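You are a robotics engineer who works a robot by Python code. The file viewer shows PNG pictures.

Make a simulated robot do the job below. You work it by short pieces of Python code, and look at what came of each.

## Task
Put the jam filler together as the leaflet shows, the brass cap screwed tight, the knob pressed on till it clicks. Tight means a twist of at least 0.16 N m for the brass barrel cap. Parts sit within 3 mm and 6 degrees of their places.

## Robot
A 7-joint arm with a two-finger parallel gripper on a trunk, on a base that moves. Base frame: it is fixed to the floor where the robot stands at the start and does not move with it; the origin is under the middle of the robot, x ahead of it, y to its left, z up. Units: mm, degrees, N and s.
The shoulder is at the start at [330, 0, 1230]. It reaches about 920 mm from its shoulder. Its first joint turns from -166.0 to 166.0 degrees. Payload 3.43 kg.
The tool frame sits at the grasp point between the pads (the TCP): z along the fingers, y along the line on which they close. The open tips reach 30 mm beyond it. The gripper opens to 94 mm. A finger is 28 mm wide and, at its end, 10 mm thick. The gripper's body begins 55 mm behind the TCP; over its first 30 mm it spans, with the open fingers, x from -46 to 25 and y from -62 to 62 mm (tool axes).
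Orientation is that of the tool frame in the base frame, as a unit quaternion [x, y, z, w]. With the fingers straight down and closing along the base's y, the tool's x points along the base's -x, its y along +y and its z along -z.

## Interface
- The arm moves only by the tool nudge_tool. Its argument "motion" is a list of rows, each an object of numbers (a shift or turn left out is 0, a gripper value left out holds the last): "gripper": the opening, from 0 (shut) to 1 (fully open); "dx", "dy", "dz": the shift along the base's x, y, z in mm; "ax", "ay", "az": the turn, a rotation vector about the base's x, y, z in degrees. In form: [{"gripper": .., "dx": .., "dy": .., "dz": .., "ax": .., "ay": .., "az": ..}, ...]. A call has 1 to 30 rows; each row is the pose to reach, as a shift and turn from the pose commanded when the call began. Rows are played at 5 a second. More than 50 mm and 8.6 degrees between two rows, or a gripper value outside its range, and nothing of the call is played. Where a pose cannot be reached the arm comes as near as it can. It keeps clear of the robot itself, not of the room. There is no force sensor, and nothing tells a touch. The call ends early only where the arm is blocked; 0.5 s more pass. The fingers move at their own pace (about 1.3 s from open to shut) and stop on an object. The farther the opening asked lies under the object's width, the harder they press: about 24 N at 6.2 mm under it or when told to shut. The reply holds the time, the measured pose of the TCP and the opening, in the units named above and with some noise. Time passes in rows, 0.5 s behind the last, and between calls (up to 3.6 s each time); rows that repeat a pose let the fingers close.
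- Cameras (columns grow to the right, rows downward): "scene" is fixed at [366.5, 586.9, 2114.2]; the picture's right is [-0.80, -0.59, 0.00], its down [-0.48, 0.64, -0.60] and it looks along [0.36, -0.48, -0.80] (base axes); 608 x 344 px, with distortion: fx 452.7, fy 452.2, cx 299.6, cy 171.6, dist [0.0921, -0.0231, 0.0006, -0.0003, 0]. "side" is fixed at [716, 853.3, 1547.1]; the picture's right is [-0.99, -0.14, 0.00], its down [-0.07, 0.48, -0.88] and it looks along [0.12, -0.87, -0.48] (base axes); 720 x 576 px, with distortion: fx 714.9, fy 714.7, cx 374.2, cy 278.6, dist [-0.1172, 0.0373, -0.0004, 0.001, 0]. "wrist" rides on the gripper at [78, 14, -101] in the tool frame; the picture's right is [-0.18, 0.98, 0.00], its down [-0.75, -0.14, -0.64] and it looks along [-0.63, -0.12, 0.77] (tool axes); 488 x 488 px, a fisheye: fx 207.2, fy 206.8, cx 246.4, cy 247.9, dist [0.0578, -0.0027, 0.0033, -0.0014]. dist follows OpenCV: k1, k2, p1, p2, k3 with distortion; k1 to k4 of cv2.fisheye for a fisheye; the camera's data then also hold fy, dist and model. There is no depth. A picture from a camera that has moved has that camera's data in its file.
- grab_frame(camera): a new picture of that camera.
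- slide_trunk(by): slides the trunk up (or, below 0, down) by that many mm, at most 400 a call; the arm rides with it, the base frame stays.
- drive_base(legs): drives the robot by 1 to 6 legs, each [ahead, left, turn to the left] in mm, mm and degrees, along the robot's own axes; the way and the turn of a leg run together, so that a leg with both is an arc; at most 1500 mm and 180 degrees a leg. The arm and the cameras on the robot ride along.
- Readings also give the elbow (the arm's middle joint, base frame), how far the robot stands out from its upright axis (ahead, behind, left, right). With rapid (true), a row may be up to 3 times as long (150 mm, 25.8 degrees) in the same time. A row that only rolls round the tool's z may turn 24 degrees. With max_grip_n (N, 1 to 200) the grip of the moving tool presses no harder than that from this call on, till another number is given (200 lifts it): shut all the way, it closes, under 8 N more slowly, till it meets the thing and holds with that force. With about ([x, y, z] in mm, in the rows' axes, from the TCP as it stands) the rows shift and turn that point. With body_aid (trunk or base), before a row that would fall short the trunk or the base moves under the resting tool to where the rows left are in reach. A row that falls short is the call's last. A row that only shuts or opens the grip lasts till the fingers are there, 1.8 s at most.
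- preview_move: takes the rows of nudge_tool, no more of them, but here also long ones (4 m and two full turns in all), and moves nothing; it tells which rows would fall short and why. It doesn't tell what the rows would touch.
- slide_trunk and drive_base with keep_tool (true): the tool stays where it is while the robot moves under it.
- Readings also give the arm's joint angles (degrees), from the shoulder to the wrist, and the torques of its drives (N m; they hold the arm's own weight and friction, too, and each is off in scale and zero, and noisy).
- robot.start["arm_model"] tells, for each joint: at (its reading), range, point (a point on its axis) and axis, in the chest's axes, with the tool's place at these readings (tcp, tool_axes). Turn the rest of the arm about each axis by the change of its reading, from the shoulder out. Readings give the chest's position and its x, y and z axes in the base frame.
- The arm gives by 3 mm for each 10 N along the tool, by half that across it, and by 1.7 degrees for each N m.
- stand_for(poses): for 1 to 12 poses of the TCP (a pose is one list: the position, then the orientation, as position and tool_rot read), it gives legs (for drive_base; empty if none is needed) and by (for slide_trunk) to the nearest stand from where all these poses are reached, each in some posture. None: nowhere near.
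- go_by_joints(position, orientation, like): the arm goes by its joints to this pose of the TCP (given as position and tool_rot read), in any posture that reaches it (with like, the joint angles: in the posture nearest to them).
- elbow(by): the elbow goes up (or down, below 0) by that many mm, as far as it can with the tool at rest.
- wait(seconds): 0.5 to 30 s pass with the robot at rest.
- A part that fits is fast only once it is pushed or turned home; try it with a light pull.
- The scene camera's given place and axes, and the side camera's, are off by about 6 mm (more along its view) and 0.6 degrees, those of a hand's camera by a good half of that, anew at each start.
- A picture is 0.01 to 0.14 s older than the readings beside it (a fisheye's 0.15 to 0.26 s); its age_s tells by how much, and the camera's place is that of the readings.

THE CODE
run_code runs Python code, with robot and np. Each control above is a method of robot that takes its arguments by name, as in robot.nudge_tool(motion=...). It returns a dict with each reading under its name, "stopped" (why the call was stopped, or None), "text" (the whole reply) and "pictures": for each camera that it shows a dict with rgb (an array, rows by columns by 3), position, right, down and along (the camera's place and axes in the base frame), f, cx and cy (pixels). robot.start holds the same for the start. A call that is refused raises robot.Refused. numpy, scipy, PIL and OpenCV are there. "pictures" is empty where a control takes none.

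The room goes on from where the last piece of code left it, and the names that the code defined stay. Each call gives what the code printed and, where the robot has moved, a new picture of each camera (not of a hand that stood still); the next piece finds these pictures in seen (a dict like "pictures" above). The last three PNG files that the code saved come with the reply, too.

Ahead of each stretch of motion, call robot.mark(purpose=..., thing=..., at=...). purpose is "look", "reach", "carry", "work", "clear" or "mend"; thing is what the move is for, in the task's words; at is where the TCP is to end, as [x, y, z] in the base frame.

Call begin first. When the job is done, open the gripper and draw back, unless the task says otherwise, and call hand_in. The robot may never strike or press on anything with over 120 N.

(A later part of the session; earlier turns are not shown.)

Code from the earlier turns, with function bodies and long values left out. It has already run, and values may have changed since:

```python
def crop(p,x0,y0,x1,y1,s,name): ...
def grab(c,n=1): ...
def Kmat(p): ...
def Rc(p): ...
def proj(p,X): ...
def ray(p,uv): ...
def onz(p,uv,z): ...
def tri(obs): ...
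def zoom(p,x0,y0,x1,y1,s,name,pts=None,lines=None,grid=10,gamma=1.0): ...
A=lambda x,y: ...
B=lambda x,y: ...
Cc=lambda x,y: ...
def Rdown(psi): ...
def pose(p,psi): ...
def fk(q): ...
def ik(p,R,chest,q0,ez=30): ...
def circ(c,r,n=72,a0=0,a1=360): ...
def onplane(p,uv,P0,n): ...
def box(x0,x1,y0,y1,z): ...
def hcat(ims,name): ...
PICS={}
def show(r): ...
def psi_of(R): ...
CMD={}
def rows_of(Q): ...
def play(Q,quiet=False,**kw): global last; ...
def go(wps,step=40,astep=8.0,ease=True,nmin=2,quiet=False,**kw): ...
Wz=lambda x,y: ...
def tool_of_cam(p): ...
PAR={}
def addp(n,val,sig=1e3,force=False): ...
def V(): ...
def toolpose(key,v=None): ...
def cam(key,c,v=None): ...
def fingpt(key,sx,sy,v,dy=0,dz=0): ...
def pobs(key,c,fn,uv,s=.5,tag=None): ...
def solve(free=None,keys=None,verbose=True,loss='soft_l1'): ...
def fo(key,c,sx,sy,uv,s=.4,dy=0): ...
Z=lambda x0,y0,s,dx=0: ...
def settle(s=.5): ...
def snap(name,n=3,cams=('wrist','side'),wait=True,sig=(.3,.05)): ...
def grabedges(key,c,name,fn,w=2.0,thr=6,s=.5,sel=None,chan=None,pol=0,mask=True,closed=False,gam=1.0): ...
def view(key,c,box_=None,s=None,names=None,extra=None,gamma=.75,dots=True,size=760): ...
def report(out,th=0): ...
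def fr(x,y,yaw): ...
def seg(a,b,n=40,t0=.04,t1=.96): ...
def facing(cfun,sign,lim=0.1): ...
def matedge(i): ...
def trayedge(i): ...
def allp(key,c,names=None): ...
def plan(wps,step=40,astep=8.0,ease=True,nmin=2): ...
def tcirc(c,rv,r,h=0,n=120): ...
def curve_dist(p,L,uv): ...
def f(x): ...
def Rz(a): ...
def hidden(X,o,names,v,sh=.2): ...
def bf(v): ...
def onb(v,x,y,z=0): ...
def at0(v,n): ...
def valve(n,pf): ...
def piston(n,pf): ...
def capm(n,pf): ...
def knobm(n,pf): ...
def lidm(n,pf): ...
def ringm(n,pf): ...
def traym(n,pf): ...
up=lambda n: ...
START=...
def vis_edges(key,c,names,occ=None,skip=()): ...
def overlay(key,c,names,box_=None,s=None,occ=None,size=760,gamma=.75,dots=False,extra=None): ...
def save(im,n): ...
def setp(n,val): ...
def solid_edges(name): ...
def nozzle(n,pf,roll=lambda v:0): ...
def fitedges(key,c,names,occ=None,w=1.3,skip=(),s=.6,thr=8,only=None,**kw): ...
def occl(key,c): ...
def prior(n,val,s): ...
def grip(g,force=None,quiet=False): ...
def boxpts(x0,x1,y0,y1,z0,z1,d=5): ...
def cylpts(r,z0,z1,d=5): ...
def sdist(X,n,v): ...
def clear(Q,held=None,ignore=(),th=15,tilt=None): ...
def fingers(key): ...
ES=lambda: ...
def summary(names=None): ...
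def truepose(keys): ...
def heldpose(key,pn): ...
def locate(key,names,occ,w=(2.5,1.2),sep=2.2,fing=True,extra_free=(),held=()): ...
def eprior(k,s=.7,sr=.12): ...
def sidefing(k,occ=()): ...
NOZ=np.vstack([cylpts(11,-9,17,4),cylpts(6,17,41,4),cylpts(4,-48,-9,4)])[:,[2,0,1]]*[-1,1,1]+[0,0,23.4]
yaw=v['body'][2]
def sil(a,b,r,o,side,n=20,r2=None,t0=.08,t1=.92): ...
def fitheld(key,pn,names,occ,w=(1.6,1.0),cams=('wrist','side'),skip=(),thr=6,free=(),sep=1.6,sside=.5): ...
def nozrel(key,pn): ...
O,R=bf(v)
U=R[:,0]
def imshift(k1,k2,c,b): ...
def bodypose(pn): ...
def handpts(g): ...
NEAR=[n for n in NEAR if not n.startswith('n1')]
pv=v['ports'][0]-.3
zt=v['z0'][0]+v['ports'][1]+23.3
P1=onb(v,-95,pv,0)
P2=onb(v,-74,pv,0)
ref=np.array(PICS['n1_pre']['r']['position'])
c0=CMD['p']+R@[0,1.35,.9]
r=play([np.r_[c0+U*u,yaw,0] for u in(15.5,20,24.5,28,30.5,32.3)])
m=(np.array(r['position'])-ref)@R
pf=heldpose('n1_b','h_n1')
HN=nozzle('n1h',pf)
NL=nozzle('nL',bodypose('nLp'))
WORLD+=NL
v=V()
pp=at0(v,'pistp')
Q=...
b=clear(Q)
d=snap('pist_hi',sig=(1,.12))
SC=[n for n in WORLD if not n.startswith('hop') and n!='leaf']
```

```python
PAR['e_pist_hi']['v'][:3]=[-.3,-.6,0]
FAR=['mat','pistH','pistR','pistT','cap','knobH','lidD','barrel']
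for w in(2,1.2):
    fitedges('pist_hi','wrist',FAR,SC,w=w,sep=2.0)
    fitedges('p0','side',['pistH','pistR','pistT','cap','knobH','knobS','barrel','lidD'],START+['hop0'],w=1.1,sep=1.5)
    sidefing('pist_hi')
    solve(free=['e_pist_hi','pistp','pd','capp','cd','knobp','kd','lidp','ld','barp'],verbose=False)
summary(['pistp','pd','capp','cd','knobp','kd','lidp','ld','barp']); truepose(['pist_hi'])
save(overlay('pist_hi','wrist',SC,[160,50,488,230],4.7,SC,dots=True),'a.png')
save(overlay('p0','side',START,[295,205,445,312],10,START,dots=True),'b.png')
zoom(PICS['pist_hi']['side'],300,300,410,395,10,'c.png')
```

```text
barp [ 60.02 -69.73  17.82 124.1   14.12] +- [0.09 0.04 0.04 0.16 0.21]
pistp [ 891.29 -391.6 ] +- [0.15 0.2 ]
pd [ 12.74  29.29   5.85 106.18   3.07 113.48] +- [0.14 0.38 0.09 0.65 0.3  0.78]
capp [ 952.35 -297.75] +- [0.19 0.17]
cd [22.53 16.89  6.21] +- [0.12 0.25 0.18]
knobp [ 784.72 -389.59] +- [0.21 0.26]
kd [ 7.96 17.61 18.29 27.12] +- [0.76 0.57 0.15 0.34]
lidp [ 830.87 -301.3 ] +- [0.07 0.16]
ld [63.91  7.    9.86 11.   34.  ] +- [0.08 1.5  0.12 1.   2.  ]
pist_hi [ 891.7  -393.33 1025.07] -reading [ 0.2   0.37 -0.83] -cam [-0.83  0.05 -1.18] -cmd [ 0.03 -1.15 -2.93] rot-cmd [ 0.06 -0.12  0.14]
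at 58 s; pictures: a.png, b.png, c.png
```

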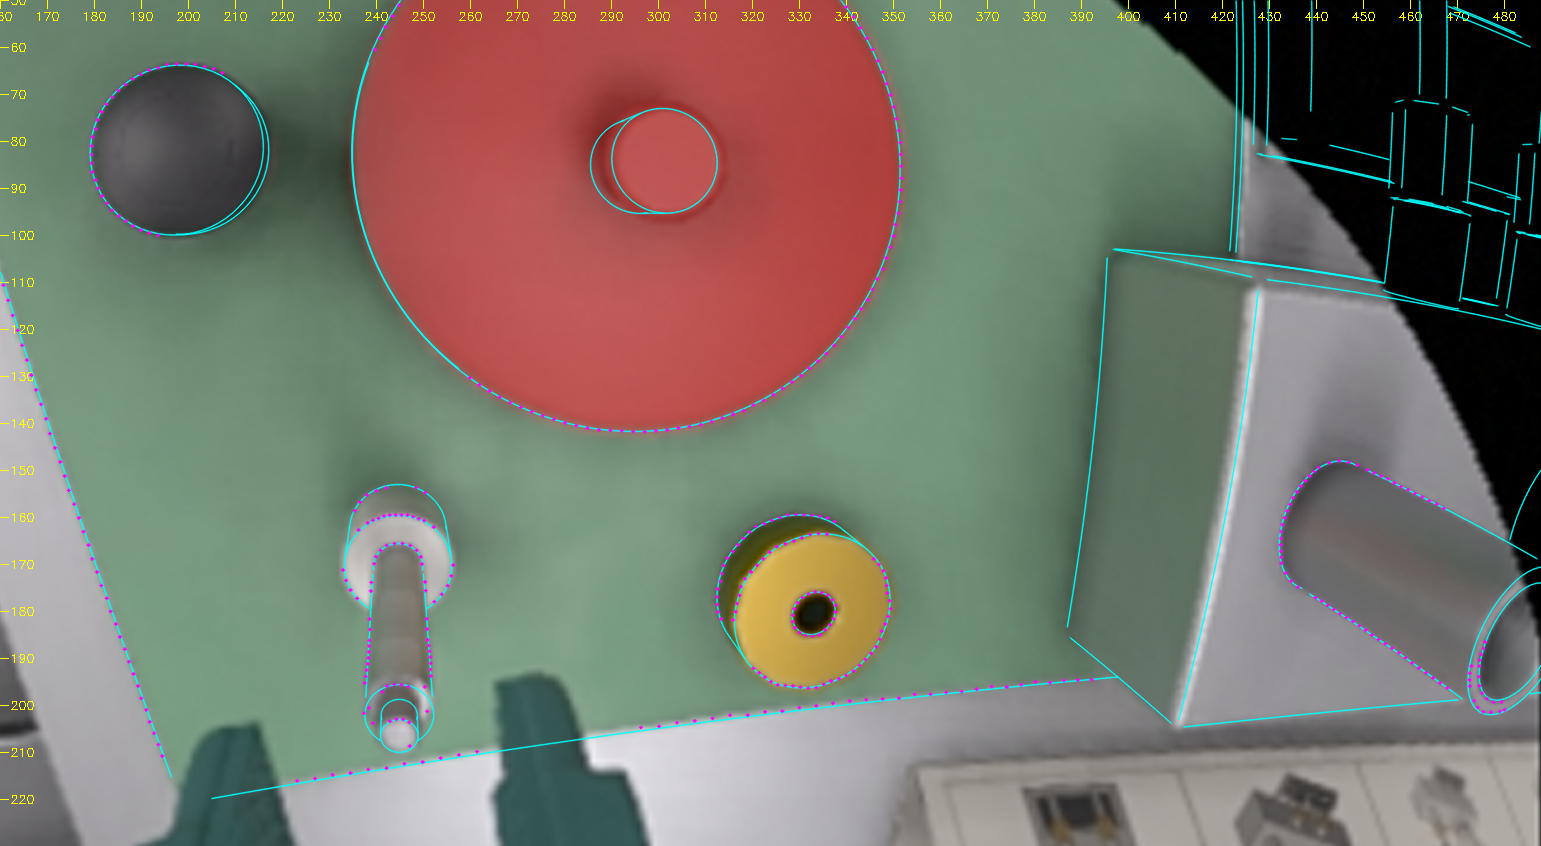

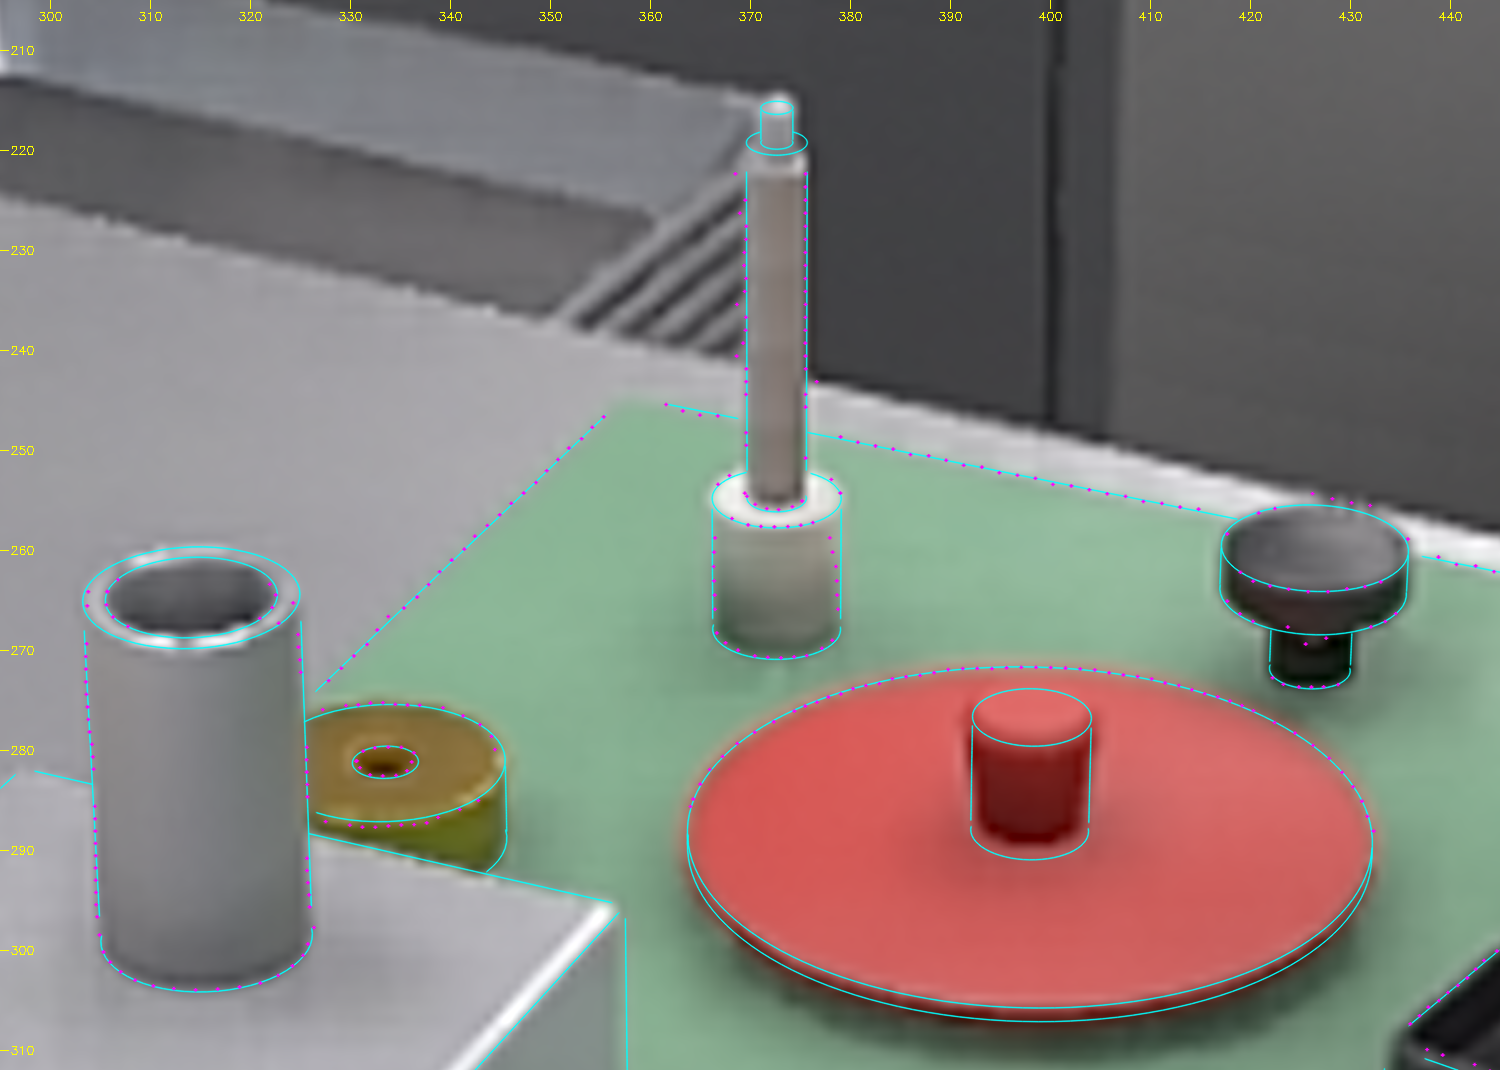

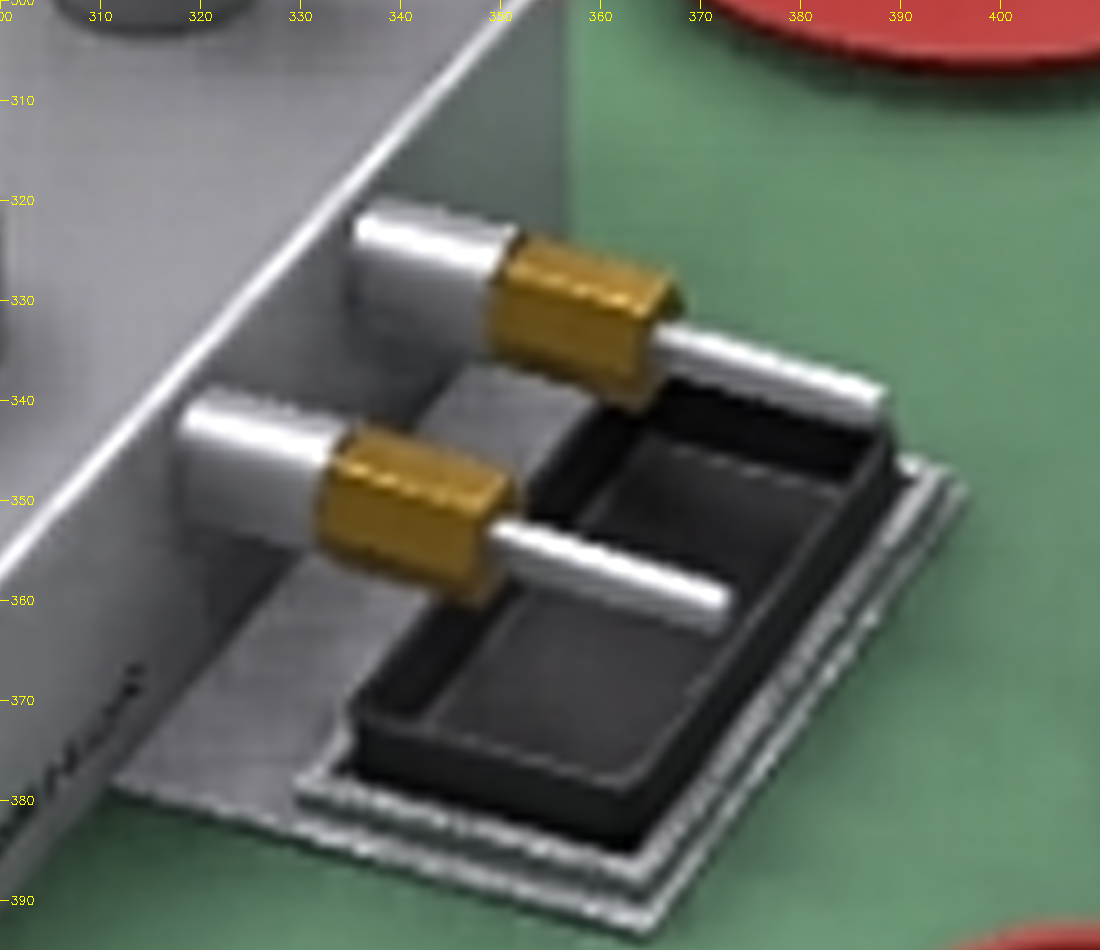

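```python
prior('pd',[12.6,29.2,5.8,102.5,3.6,114],[.2,.4,.15,1,.3,1])
r=go([([891.3,-390.9,978],None)],step=20)
assert np.linalg.norm(np.array(r['position'])[:2]-[891.3,-391.6])<2.5
grip(0,20); d=snap('pist_grip',sig=(1,.12),wait=False)
hcat([zoom(d['wrist'],195,150,305,290,6,None),zoom(d['side'],340,180,410,280,9,None,gamma=.7)],'a.png')
```

```text
{'stopped': None, 't': 59.2, 'position': [892.0, -390.8, 978.3], 'tool_rot': [0.137, 0.991, 0.001, 0.001], 'finger_gap': 34.1, 'joint angles': [67.0, 88.7, -95.7, 83.5, 89.3, -84.2, 32.5], 'joint torques': [-0.82, 18.9, 10.36, 1.64, -1.08, -0.01, 0.18], 'elbow': [548.8, -390.0, 1215.3]}
cmd [ 891.3 -390.9  978. ] -15.949888295650995 err [0.7 0.1 0.3] rot err [ 0.1  -0.13  0.21]
{'stopped': None, 't': 60.6, 'position': [892.4, -390.7, 978.3], 'tool_rot': [0.138, 0.99, -0.001, 0.001], 'finger_gap': 10.7, 'joint angles': [66.9, 88.7, -95.7, 83.5, 89.1, -84.2, 32.6], 'joint torques': [-0.34, 18.64, 9.9, 2.11, -0.69, -0.06, 0.21], 'elbow': [548.8, -390.0, 1215.3]}
cmd [ 891.3 -390.9  978. ] -15.949888295650995 err [1.1 0.2 0.3] rot err [-0.13 -0.1   0.08]
tool by cam [ 894.17 -391.69  978.29] - cmd [ 2.87 -0.79  0.29] - reading [ 1.77 -0.99 -0.01] rot [-0.24 -0.11  0.12] gap 10.7
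at 61 s; pictures: scene, wrist, side, a.png
```

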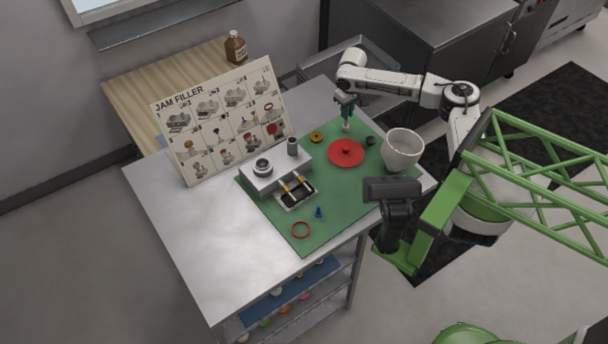

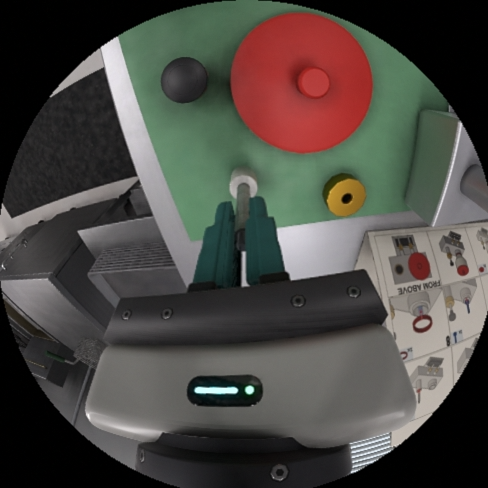

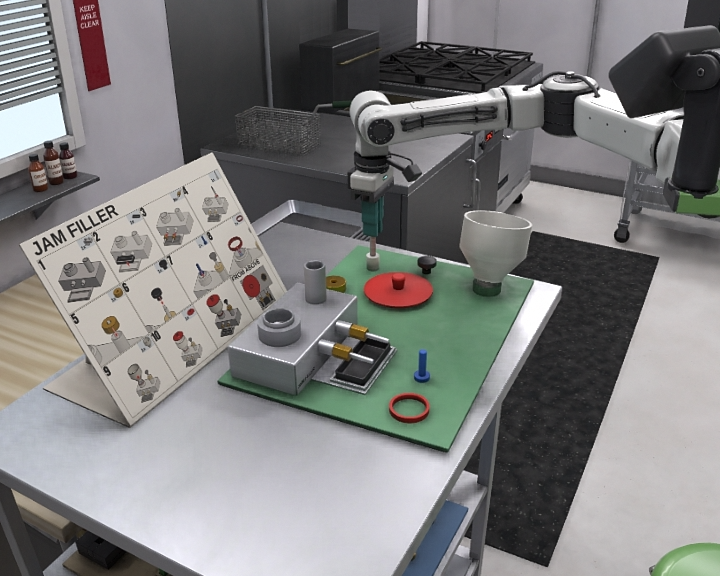

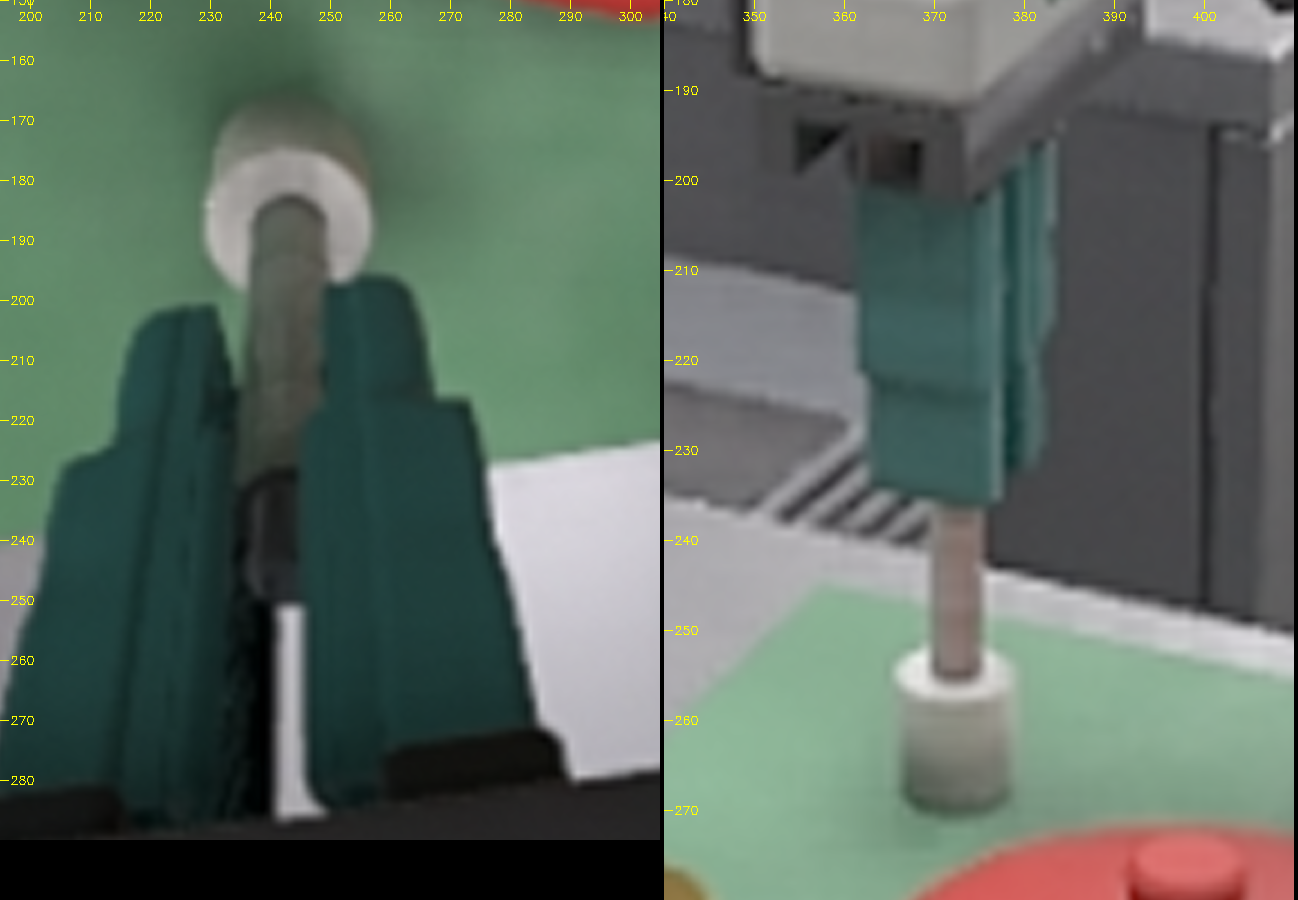

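```python
for n in('pistH','pistR','pistT'): WORLD.remove(n)
SC=[n for n in WORLD if not n.startswith('hop') and n!='leaf']
v=V(); bar=onb(v,v['barp'][0],v['barp'][1],v['barp'][3]); print(bar)
PIST=np.vstack([cylpts(12.7,78,108,4),cylpts(6,30,78,4)])
robot.mark(purpose='carry',thing='piston',at=[float(bar[0]),float(bar[1]),1038])
Q=plan([([893,-386,1020],None),([915,-300,1105],None),([948,-182,1128],None),([bar[0],bar[1],1121],None)],step=42)
Q=np.vstack([Q,[np.r_[bar[:2],1111,yaw,0]]])
b=clear(Q,PIST); assert min(x[0] for k,x in b.items() if k[1]!='mat')>4
play(Q); d=snap('pist_pre',sig=(1,.12)); eprior('pist_pre')
addp('h_pist',[-1,.4,-107.8,0,0,0],[2.5,1.5,1,1,1.5,.01])
pf=heldpose('pist_pre','h_pist'); HP=piston('ph',pf)
locate('pist_pre',['mat','frame','boss','lip','barrel','lidD','cap','ring','valveD','valveS','knobH'],SC+HP)
out=fitheld('pist_pre','h_pist',HP[:2],SC+HP,w=(2,1.2))
def vrel(key,pn,tgt):
    v=V(); c,Rh=heldpose(key,pn)(v); print('bottom - target',c-tgt,'tilt (x,y) deg',np.degrees(Rh[:2,2])); return c-tgt
e=vrel('pist_pre','h_pist',bar)
hcat([overlay('pist_pre','wrist',['barrel']+HP,[205,130,285,240],8,SC+HP+fingers('pist_pre'),dots=True),overlay('pist_pre','side',['barrel']+HP,[290,190,340,310],8,SC+HP+fingers('pist_pre'),dots=True)],'a.png')
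save(overlay('pist_pre','wrist',SC,[60,10,460,300],3.7,SC+HP),'b.png')
```

```text
[ 955.8  -160.31  994.57]
rows 10 clearance: held-mat 5.2@0.2, held-barrel 8.5@10.0
{'stopped': None, 't': 63.1, 'position': [956.2, -161.4, 1112.4], 'tool_rot': [0.138, 0.99, 0.0, 0.0], 'finger_gap': 10.7, 'joint angles': [47.7, 100.2, -88.1, 89.4, 100.2, -92.0, 57.9], 'joint torques': [-0.1, 17.94, 10.73, 0.77, -1.02, 0.03, 0.24], 'elbow': [644.5, -304.3, 1298.2]}
cmd [ 955.8  -160.31 1111.  ] -15.949888295650995 err [ 0.4  -1.09  1.4 ] rot err [0.   0.   0.08]
tool by cam [ 954.33 -159.78 1111.01] - cmd [-1.47  0.52  0.01] - reading [0.33 1.82 0.61] rot [-0.06 -0.06  0.2 ] gap 10.7
pist_pre 486 e [-0.74 -1.42 -0.14 -0.    0.01 -0.07] +- [0.23 0.19 0.21 0.05 0.06 0.03]
pist_pre [ 953.62 -160.73 1110.87] -reading [-0.38  0.87  0.47] -cam [-0.7  -0.95 -0.14] -cmd [-2.18 -0.42 -0.13] rot-cmd [-0.07 -0.05  0.13]
h_pist [  -0.48    0.48 -107.92    0.01    0.45    0.  ] +- [0.18 0.15 0.24 0.15 0.26 0.01]
bottom - target [-2.46 -0.42  8.38] tilt (x,y) deg [ 0.38 -0.07]
at 64 s; pictures: scene, wrist, side, a.png, b.png
```

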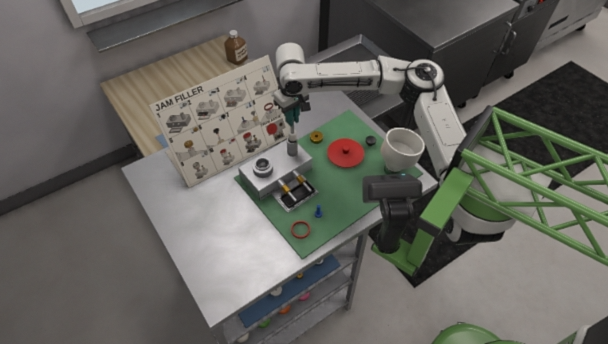

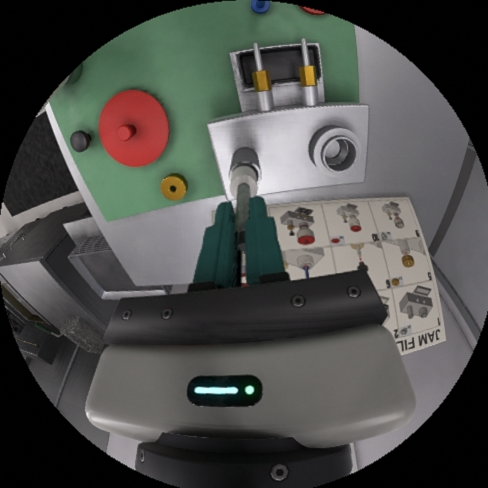

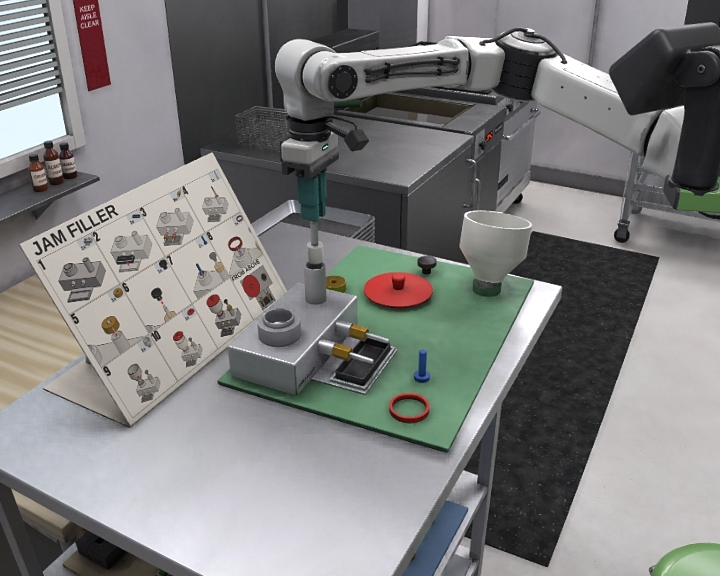

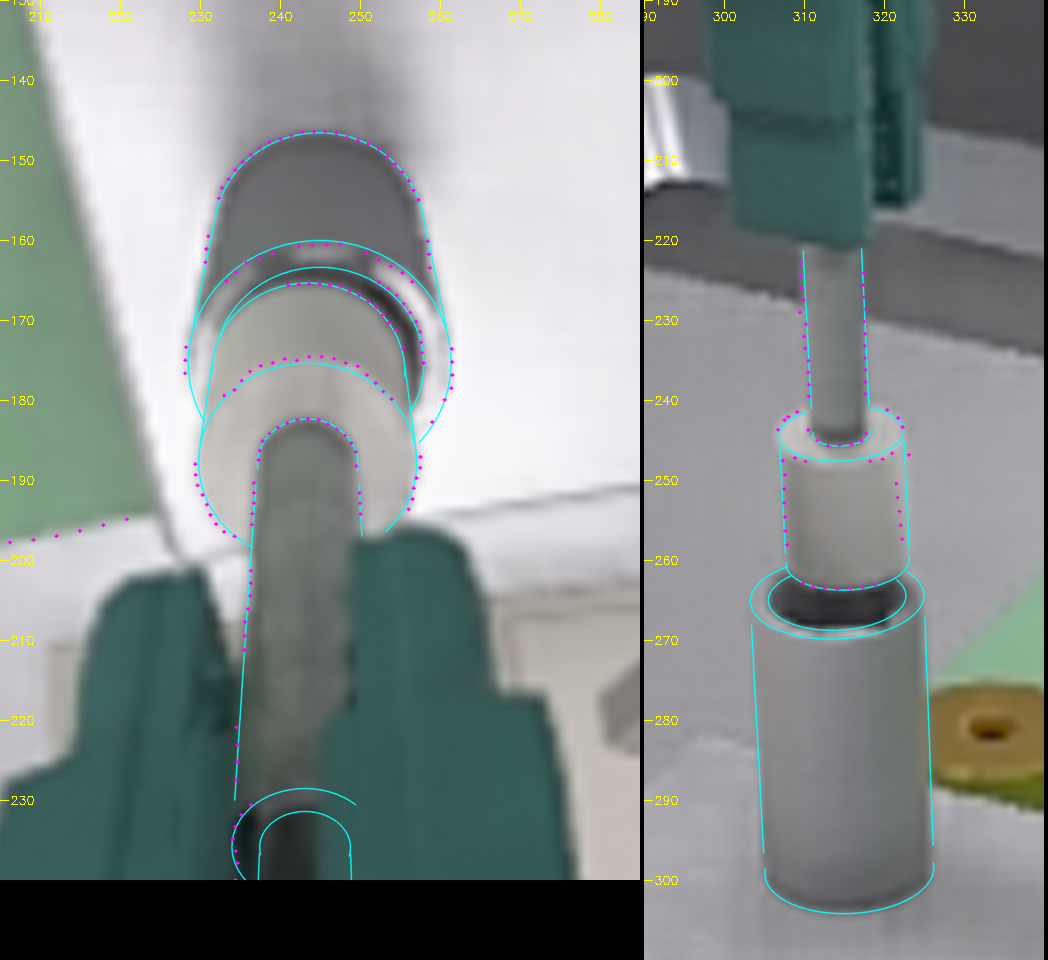

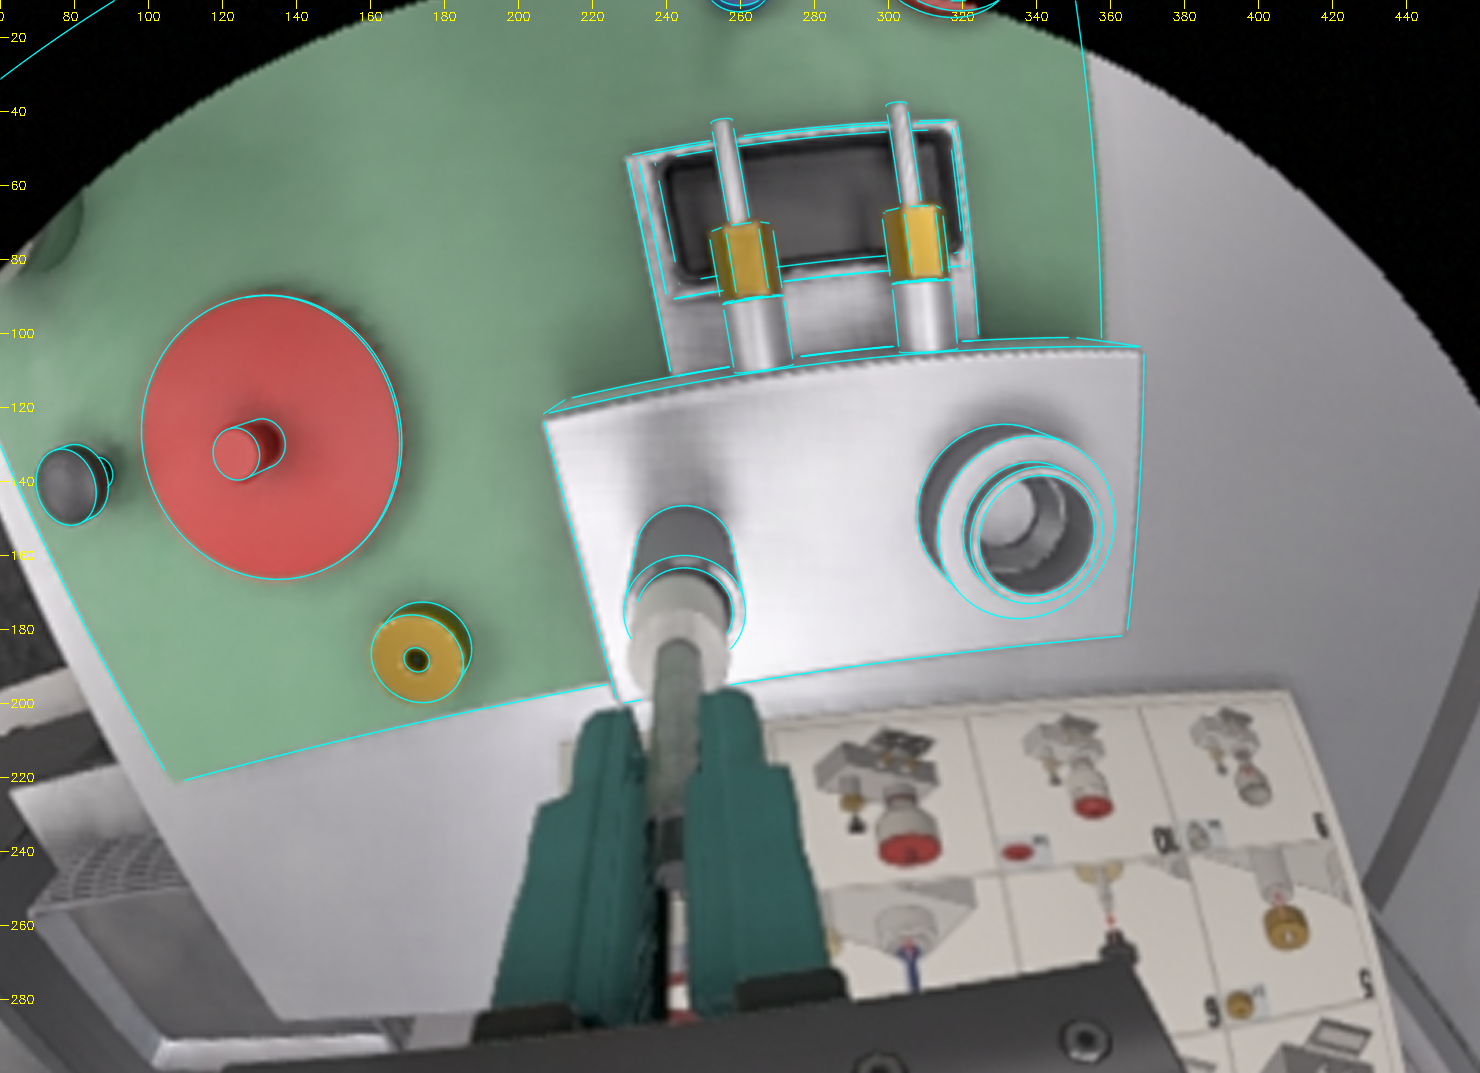

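```python
go([(CMD['p']+[1.9,.5,-5],None)],step=3)
def measure(key,pn,builder,nm,stat,tgt,fitnames=None,refit=True,w=(1.6,1.0)):
    d=snap(key,sig=(1,.12)); eprior(key)
    pf=heldpose(key,pn); H=builder(nm,pf)
    locate(key,stat,SC+H)
    if refit: fitheld(key,pn,[H[i] for i in fitnames] if fitnames else H,SC+H,w=w)
    return vrel(key,pn,tgt),H
STATB=['mat','frame','boss','lip','barrel','lidD','cap','ring','valveD','valveS','knobH']
e,HP=measure('pist_pre2','h_pist',piston,'ph',STATB,bar,[0,1])
hcat([overlay('pist_pre2','wrist',['barrel']+HP,[215,135,275,215],11,SC+HP+fingers('pist_pre2')),overlay('pist_pre2','side',['barrel']+HP,[295,225,335,295],12,SC+HP+fingers('pist_pre2'))],'a.png')
```

```text
{'stopped': None, 't': 64.3, 'position': [957.2, -159.4, 1107.1], 'tool_rot': [0.138, 0.99, 0.001, 0.001], 'finger_gap': 10.7, 'joint angles': [47.4, 99.7, -88.4, 89.0, 99.7, -91.8, 57.8], 'joint torques': [-0.44, 17.89, 10.41, 0.99, -1.01, -0.04, 0.19], 'elbow': [646.1, -302.0, 1297.0]}
cmd [ 957.7  -159.81 1106.  ] -15.949888295650995 err [-0.5   0.41  1.1 ] rot err [ 0.1  -0.13  0.08]
tool by cam [ 957.87 -159.03 1106.82] - cmd [0.18 0.77 0.82] - reading [ 0.77  0.37 -0.38] rot [-0.04 -0.    0.12] gap 10.7
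pist_pre2 487 e [-1.   -1.1  -0.16 -0.04  0.06  0.  ] +- [0.21 0.19 0.21 0.05 0.06 0.03]
pist_pre2 [ 956.92 -159.66 1106.66] -reading [-0.18 -0.26 -0.54] -cam [-0.96 -0.63 -0.16] -cmd [-0.78  0.14  0.66] rot-cmd [-0.08  0.06  0.12]
h_pist [  -0.79    0.37 -107.41   -0.21    0.26    0.  ] +- [0.14 0.16 0.22 0.14 0.16 0.01]
bottom - target [0.31 0.59 4.68] tilt (x,y) deg [0.37 0.21]
at 65 s; pictures: scene, wrist, side, a.png
```

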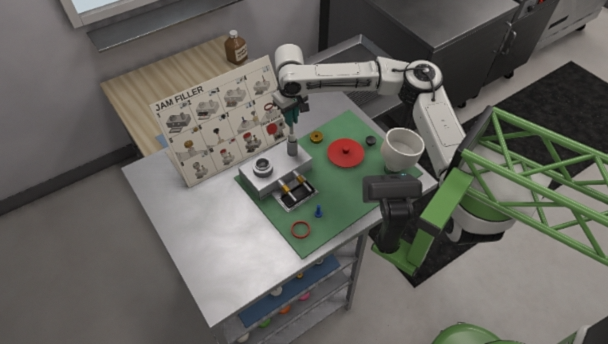

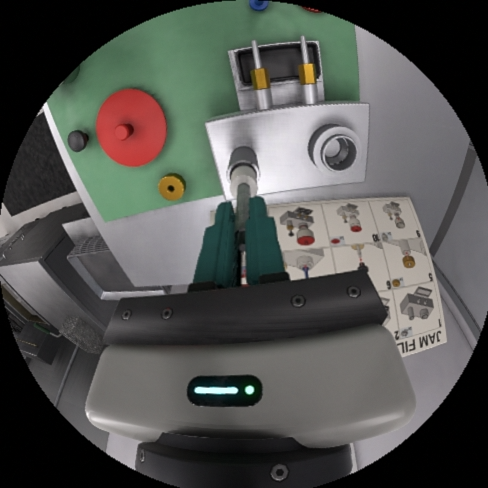

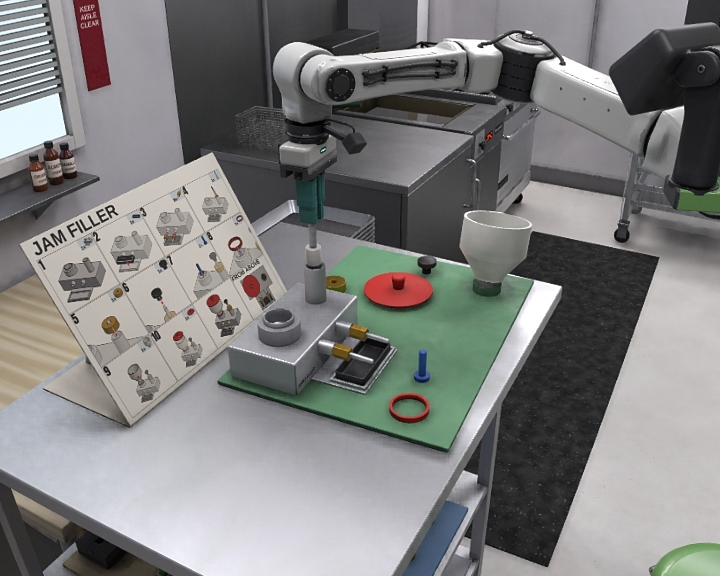

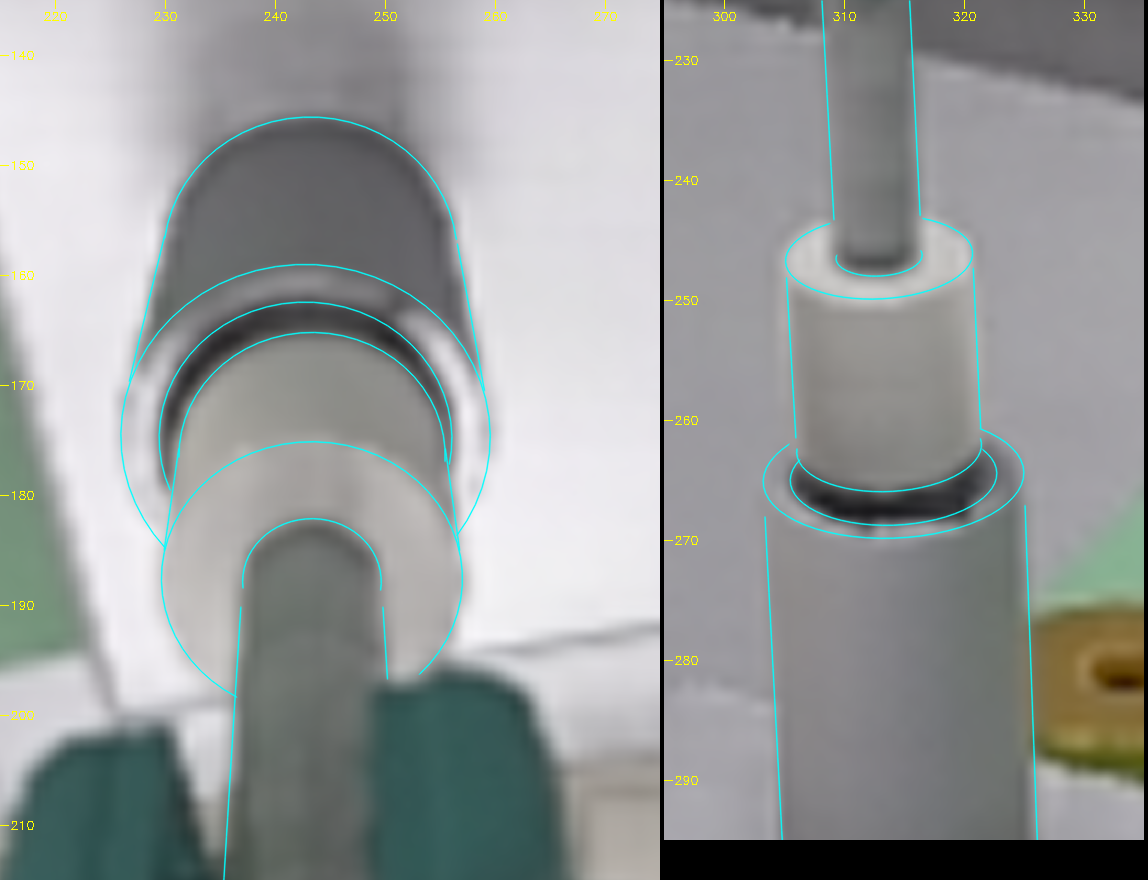

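```python
c0=CMD['p']+[-.4,-.5,0]
r=play([np.r_[c0+[0,0,-z],yaw,0] for z in(2,5,8,11.5)]); assert r['position'][2]-CMD['p'][2]<2.6
r=play([np.r_[c0+[0,0,-z],yaw,0] for z in(18,27,37,47,54,59,63)])
```

```text
{'stopped': None, 't': 65.8, 'position': [957.8, -158.9, 1094.2], 'tool_rot': [0.138, 0.99, -0.002, -0.004], 'finger_gap': 10.7, 'joint angles': [47.1, 98.6, -89.2, 88.8, 98.8, -91.4, 57.8], 'joint torques': [-1.78, 18.31, 11.15, 0.19, -1.2, 0.32, 0.14], 'elbow': [647.7, -304.7, 1289.6]}
cmd [ 957.3  -160.31 1094.5 ] -15.949888295650995 err [ 0.5   1.41 -0.3 ] rot err [-0.16  0.49  0.08]
{'stopped': None, 't': 67.5, 'position': [957.6, -161.1, 1041.9], 'tool_rot': [0.138, 0.99, 0.0, -0.001], 'finger_gap': 10.7, 'joint angles': [47.6, 94.4, -92.5, 90.4, 94.5, -87.6, 58.5], 'joint torques': [-1.48, 18.86, 11.64, 1.02, -1.0, -0.04, 0.14], 'elbow': [646.5, -308.1, 1259.7]}
cmd [ 957.3  -160.31 1043.  ] -15.949888295650995 err [ 0.3  -0.79 -1.1 ] rot err [0.02 0.11 0.08]
at 68 s; pictures: scene, wrist, side
```

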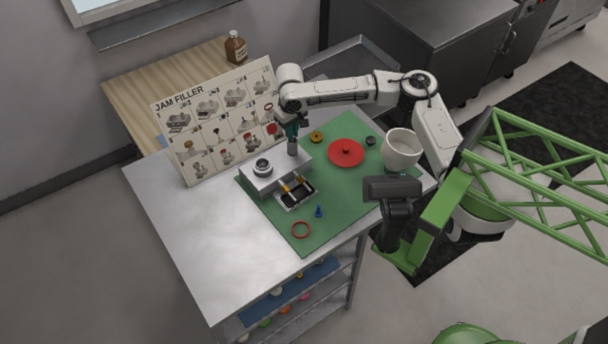

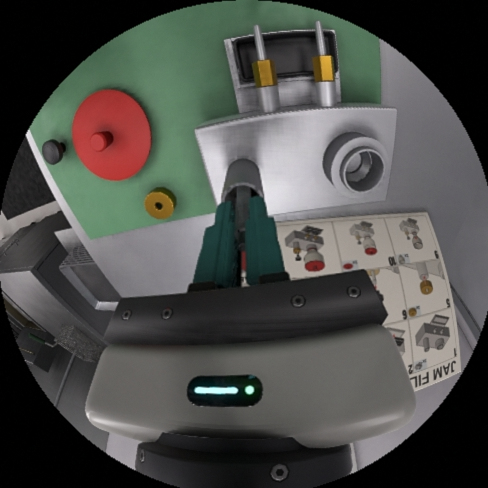

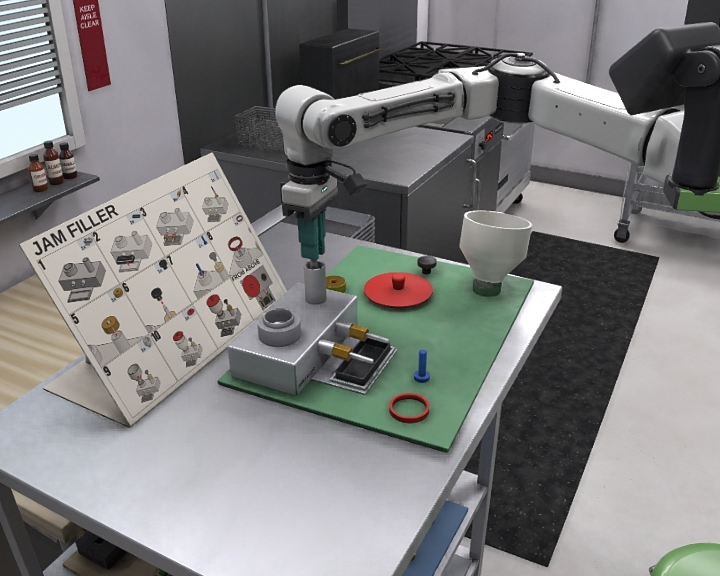

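```python
r=play([np.r_[c0[:2],z,yaw,0] for z in(1040,1037.5,1035)])
```

```text
{'stopped': None, 't': 68.5, 'position': [957.8, -160.0, 1037.1], 'tool_rot': [0.138, 0.99, 0.0, -0.003], 'finger_gap': 10.7, 'joint angles': [47.4, 94.0, -92.7, 90.2, 94.1, -87.5, 58.4], 'joint torques': [-0.64, 15.92, 9.21, 0.67, -1.04, 0.23, 0.23], 'elbow': [649.1, -308.0, 1256.4]}
cmd [ 957.3  -160.31 1035.  ] -15.949888295650995 err [0.5  0.31 2.1 ] rot err [0.05 0.34 0.08]
at 69 s; pictures: scene, wrist, side
```

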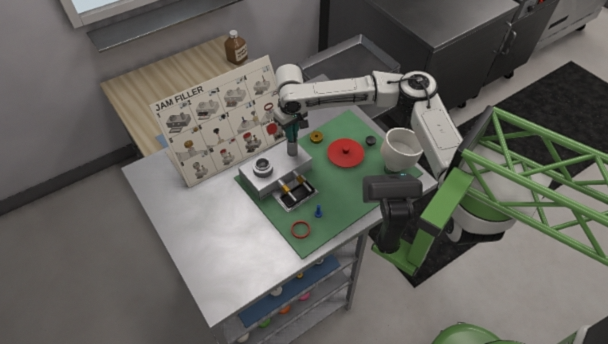

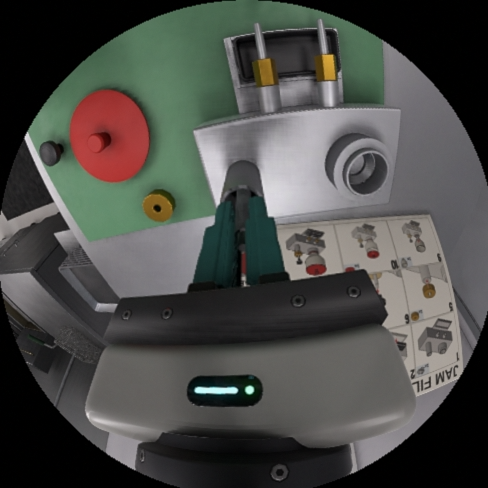

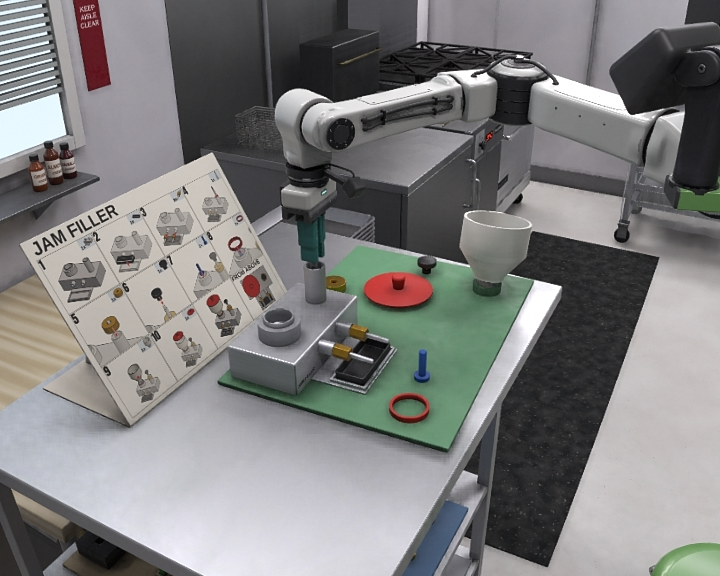

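```python
robot.mark(purpose='clear',thing='piston',at=[957,-160,1085])
grip(30,quiet=True)
addp('pin',[60.02,-69.73,59.2,0,0,0],[.5,.5,.6,2,2,.01]); PI=piston('pin',bodypose('pin')); WORLD+=PI
v=V(); cp=at0(v,'capp')
robot.mark(purpose='reach',thing='brass cap',at=[float(cp[0]),float(cp[1]),902])
Q=plan([([957,-161,1080],-12,30),([955,-235,1075],30,62),([cp[0],cp[1]+3,985],84,62),([cp[0],cp[1],932],95,62)],astep=8.4)
b=clear(Q); assert min(x[0] for k,x in b.items() if k[1]!='mat')>4
play(Q); d=snap('cap_hi',sig=(1,.12)); eprior('cap_hi')
SC=[n for n in WORLD if not n.startswith('hop') and n!='leaf']
locate('cap_hi',['mat','lidD','cap','knobH','barrel'],SC)
save(overlay('cap_hi','wrist',SC,[100,40,470,310],4,SC),'a.png')
save(overlay('cap_hi','side',['barrel']+PI,[295,215,335,310],11,SC),'b.png')
```

```text
rows 16 clearance: hand-pinT 4.1@5.0, hand-pinR 8.9@0.2
{'stopped': None, 't': 73.0, 'position': [952.4, -298.2, 930.2], 'tool_rot': [0.739, -0.674, -0.001, 0.001], 'finger_gap': 62.0, 'joint angles': [54.3, 83.6, -96.5, 77.8, 85.2, -82.4, -71.1], 'joint torques': [-1.21, 18.98, 9.66, 1.99, -1.12, -0.01, 0.11], 'elbow': [614.2, -335.2, 1179.8]}
cmd [ 952.35 -297.75  932.  ] 95.00000000000001 err [ 0.05 -0.45 -1.8 ] rot err [-0.01  0.16  0.27]
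tool by cam [ 953.46 -296.72  929.3 ] - cmd [ 1.11  1.03 -2.7 ] - reading [-0.54  1.48  1.1 ] rot [0.08 0.06 0.16] gap 62.0
cap_hi 253 e [-0.49  0.51 -0.46 -0.07  0.28  0.01] +- [0.09 0.14 0.19 0.09 0.06 0.05]
cap_hi [ 952.51 -296.34  928.85] -reading [-1.49  1.86  0.65] -cam [-0.95  0.38 -0.45] -cmd [ 0.16  1.41 -3.15] rot-cmd [0.01 0.34 0.17]
at 73 s; pictures: scene, wrist, side, a.png, b.png
```

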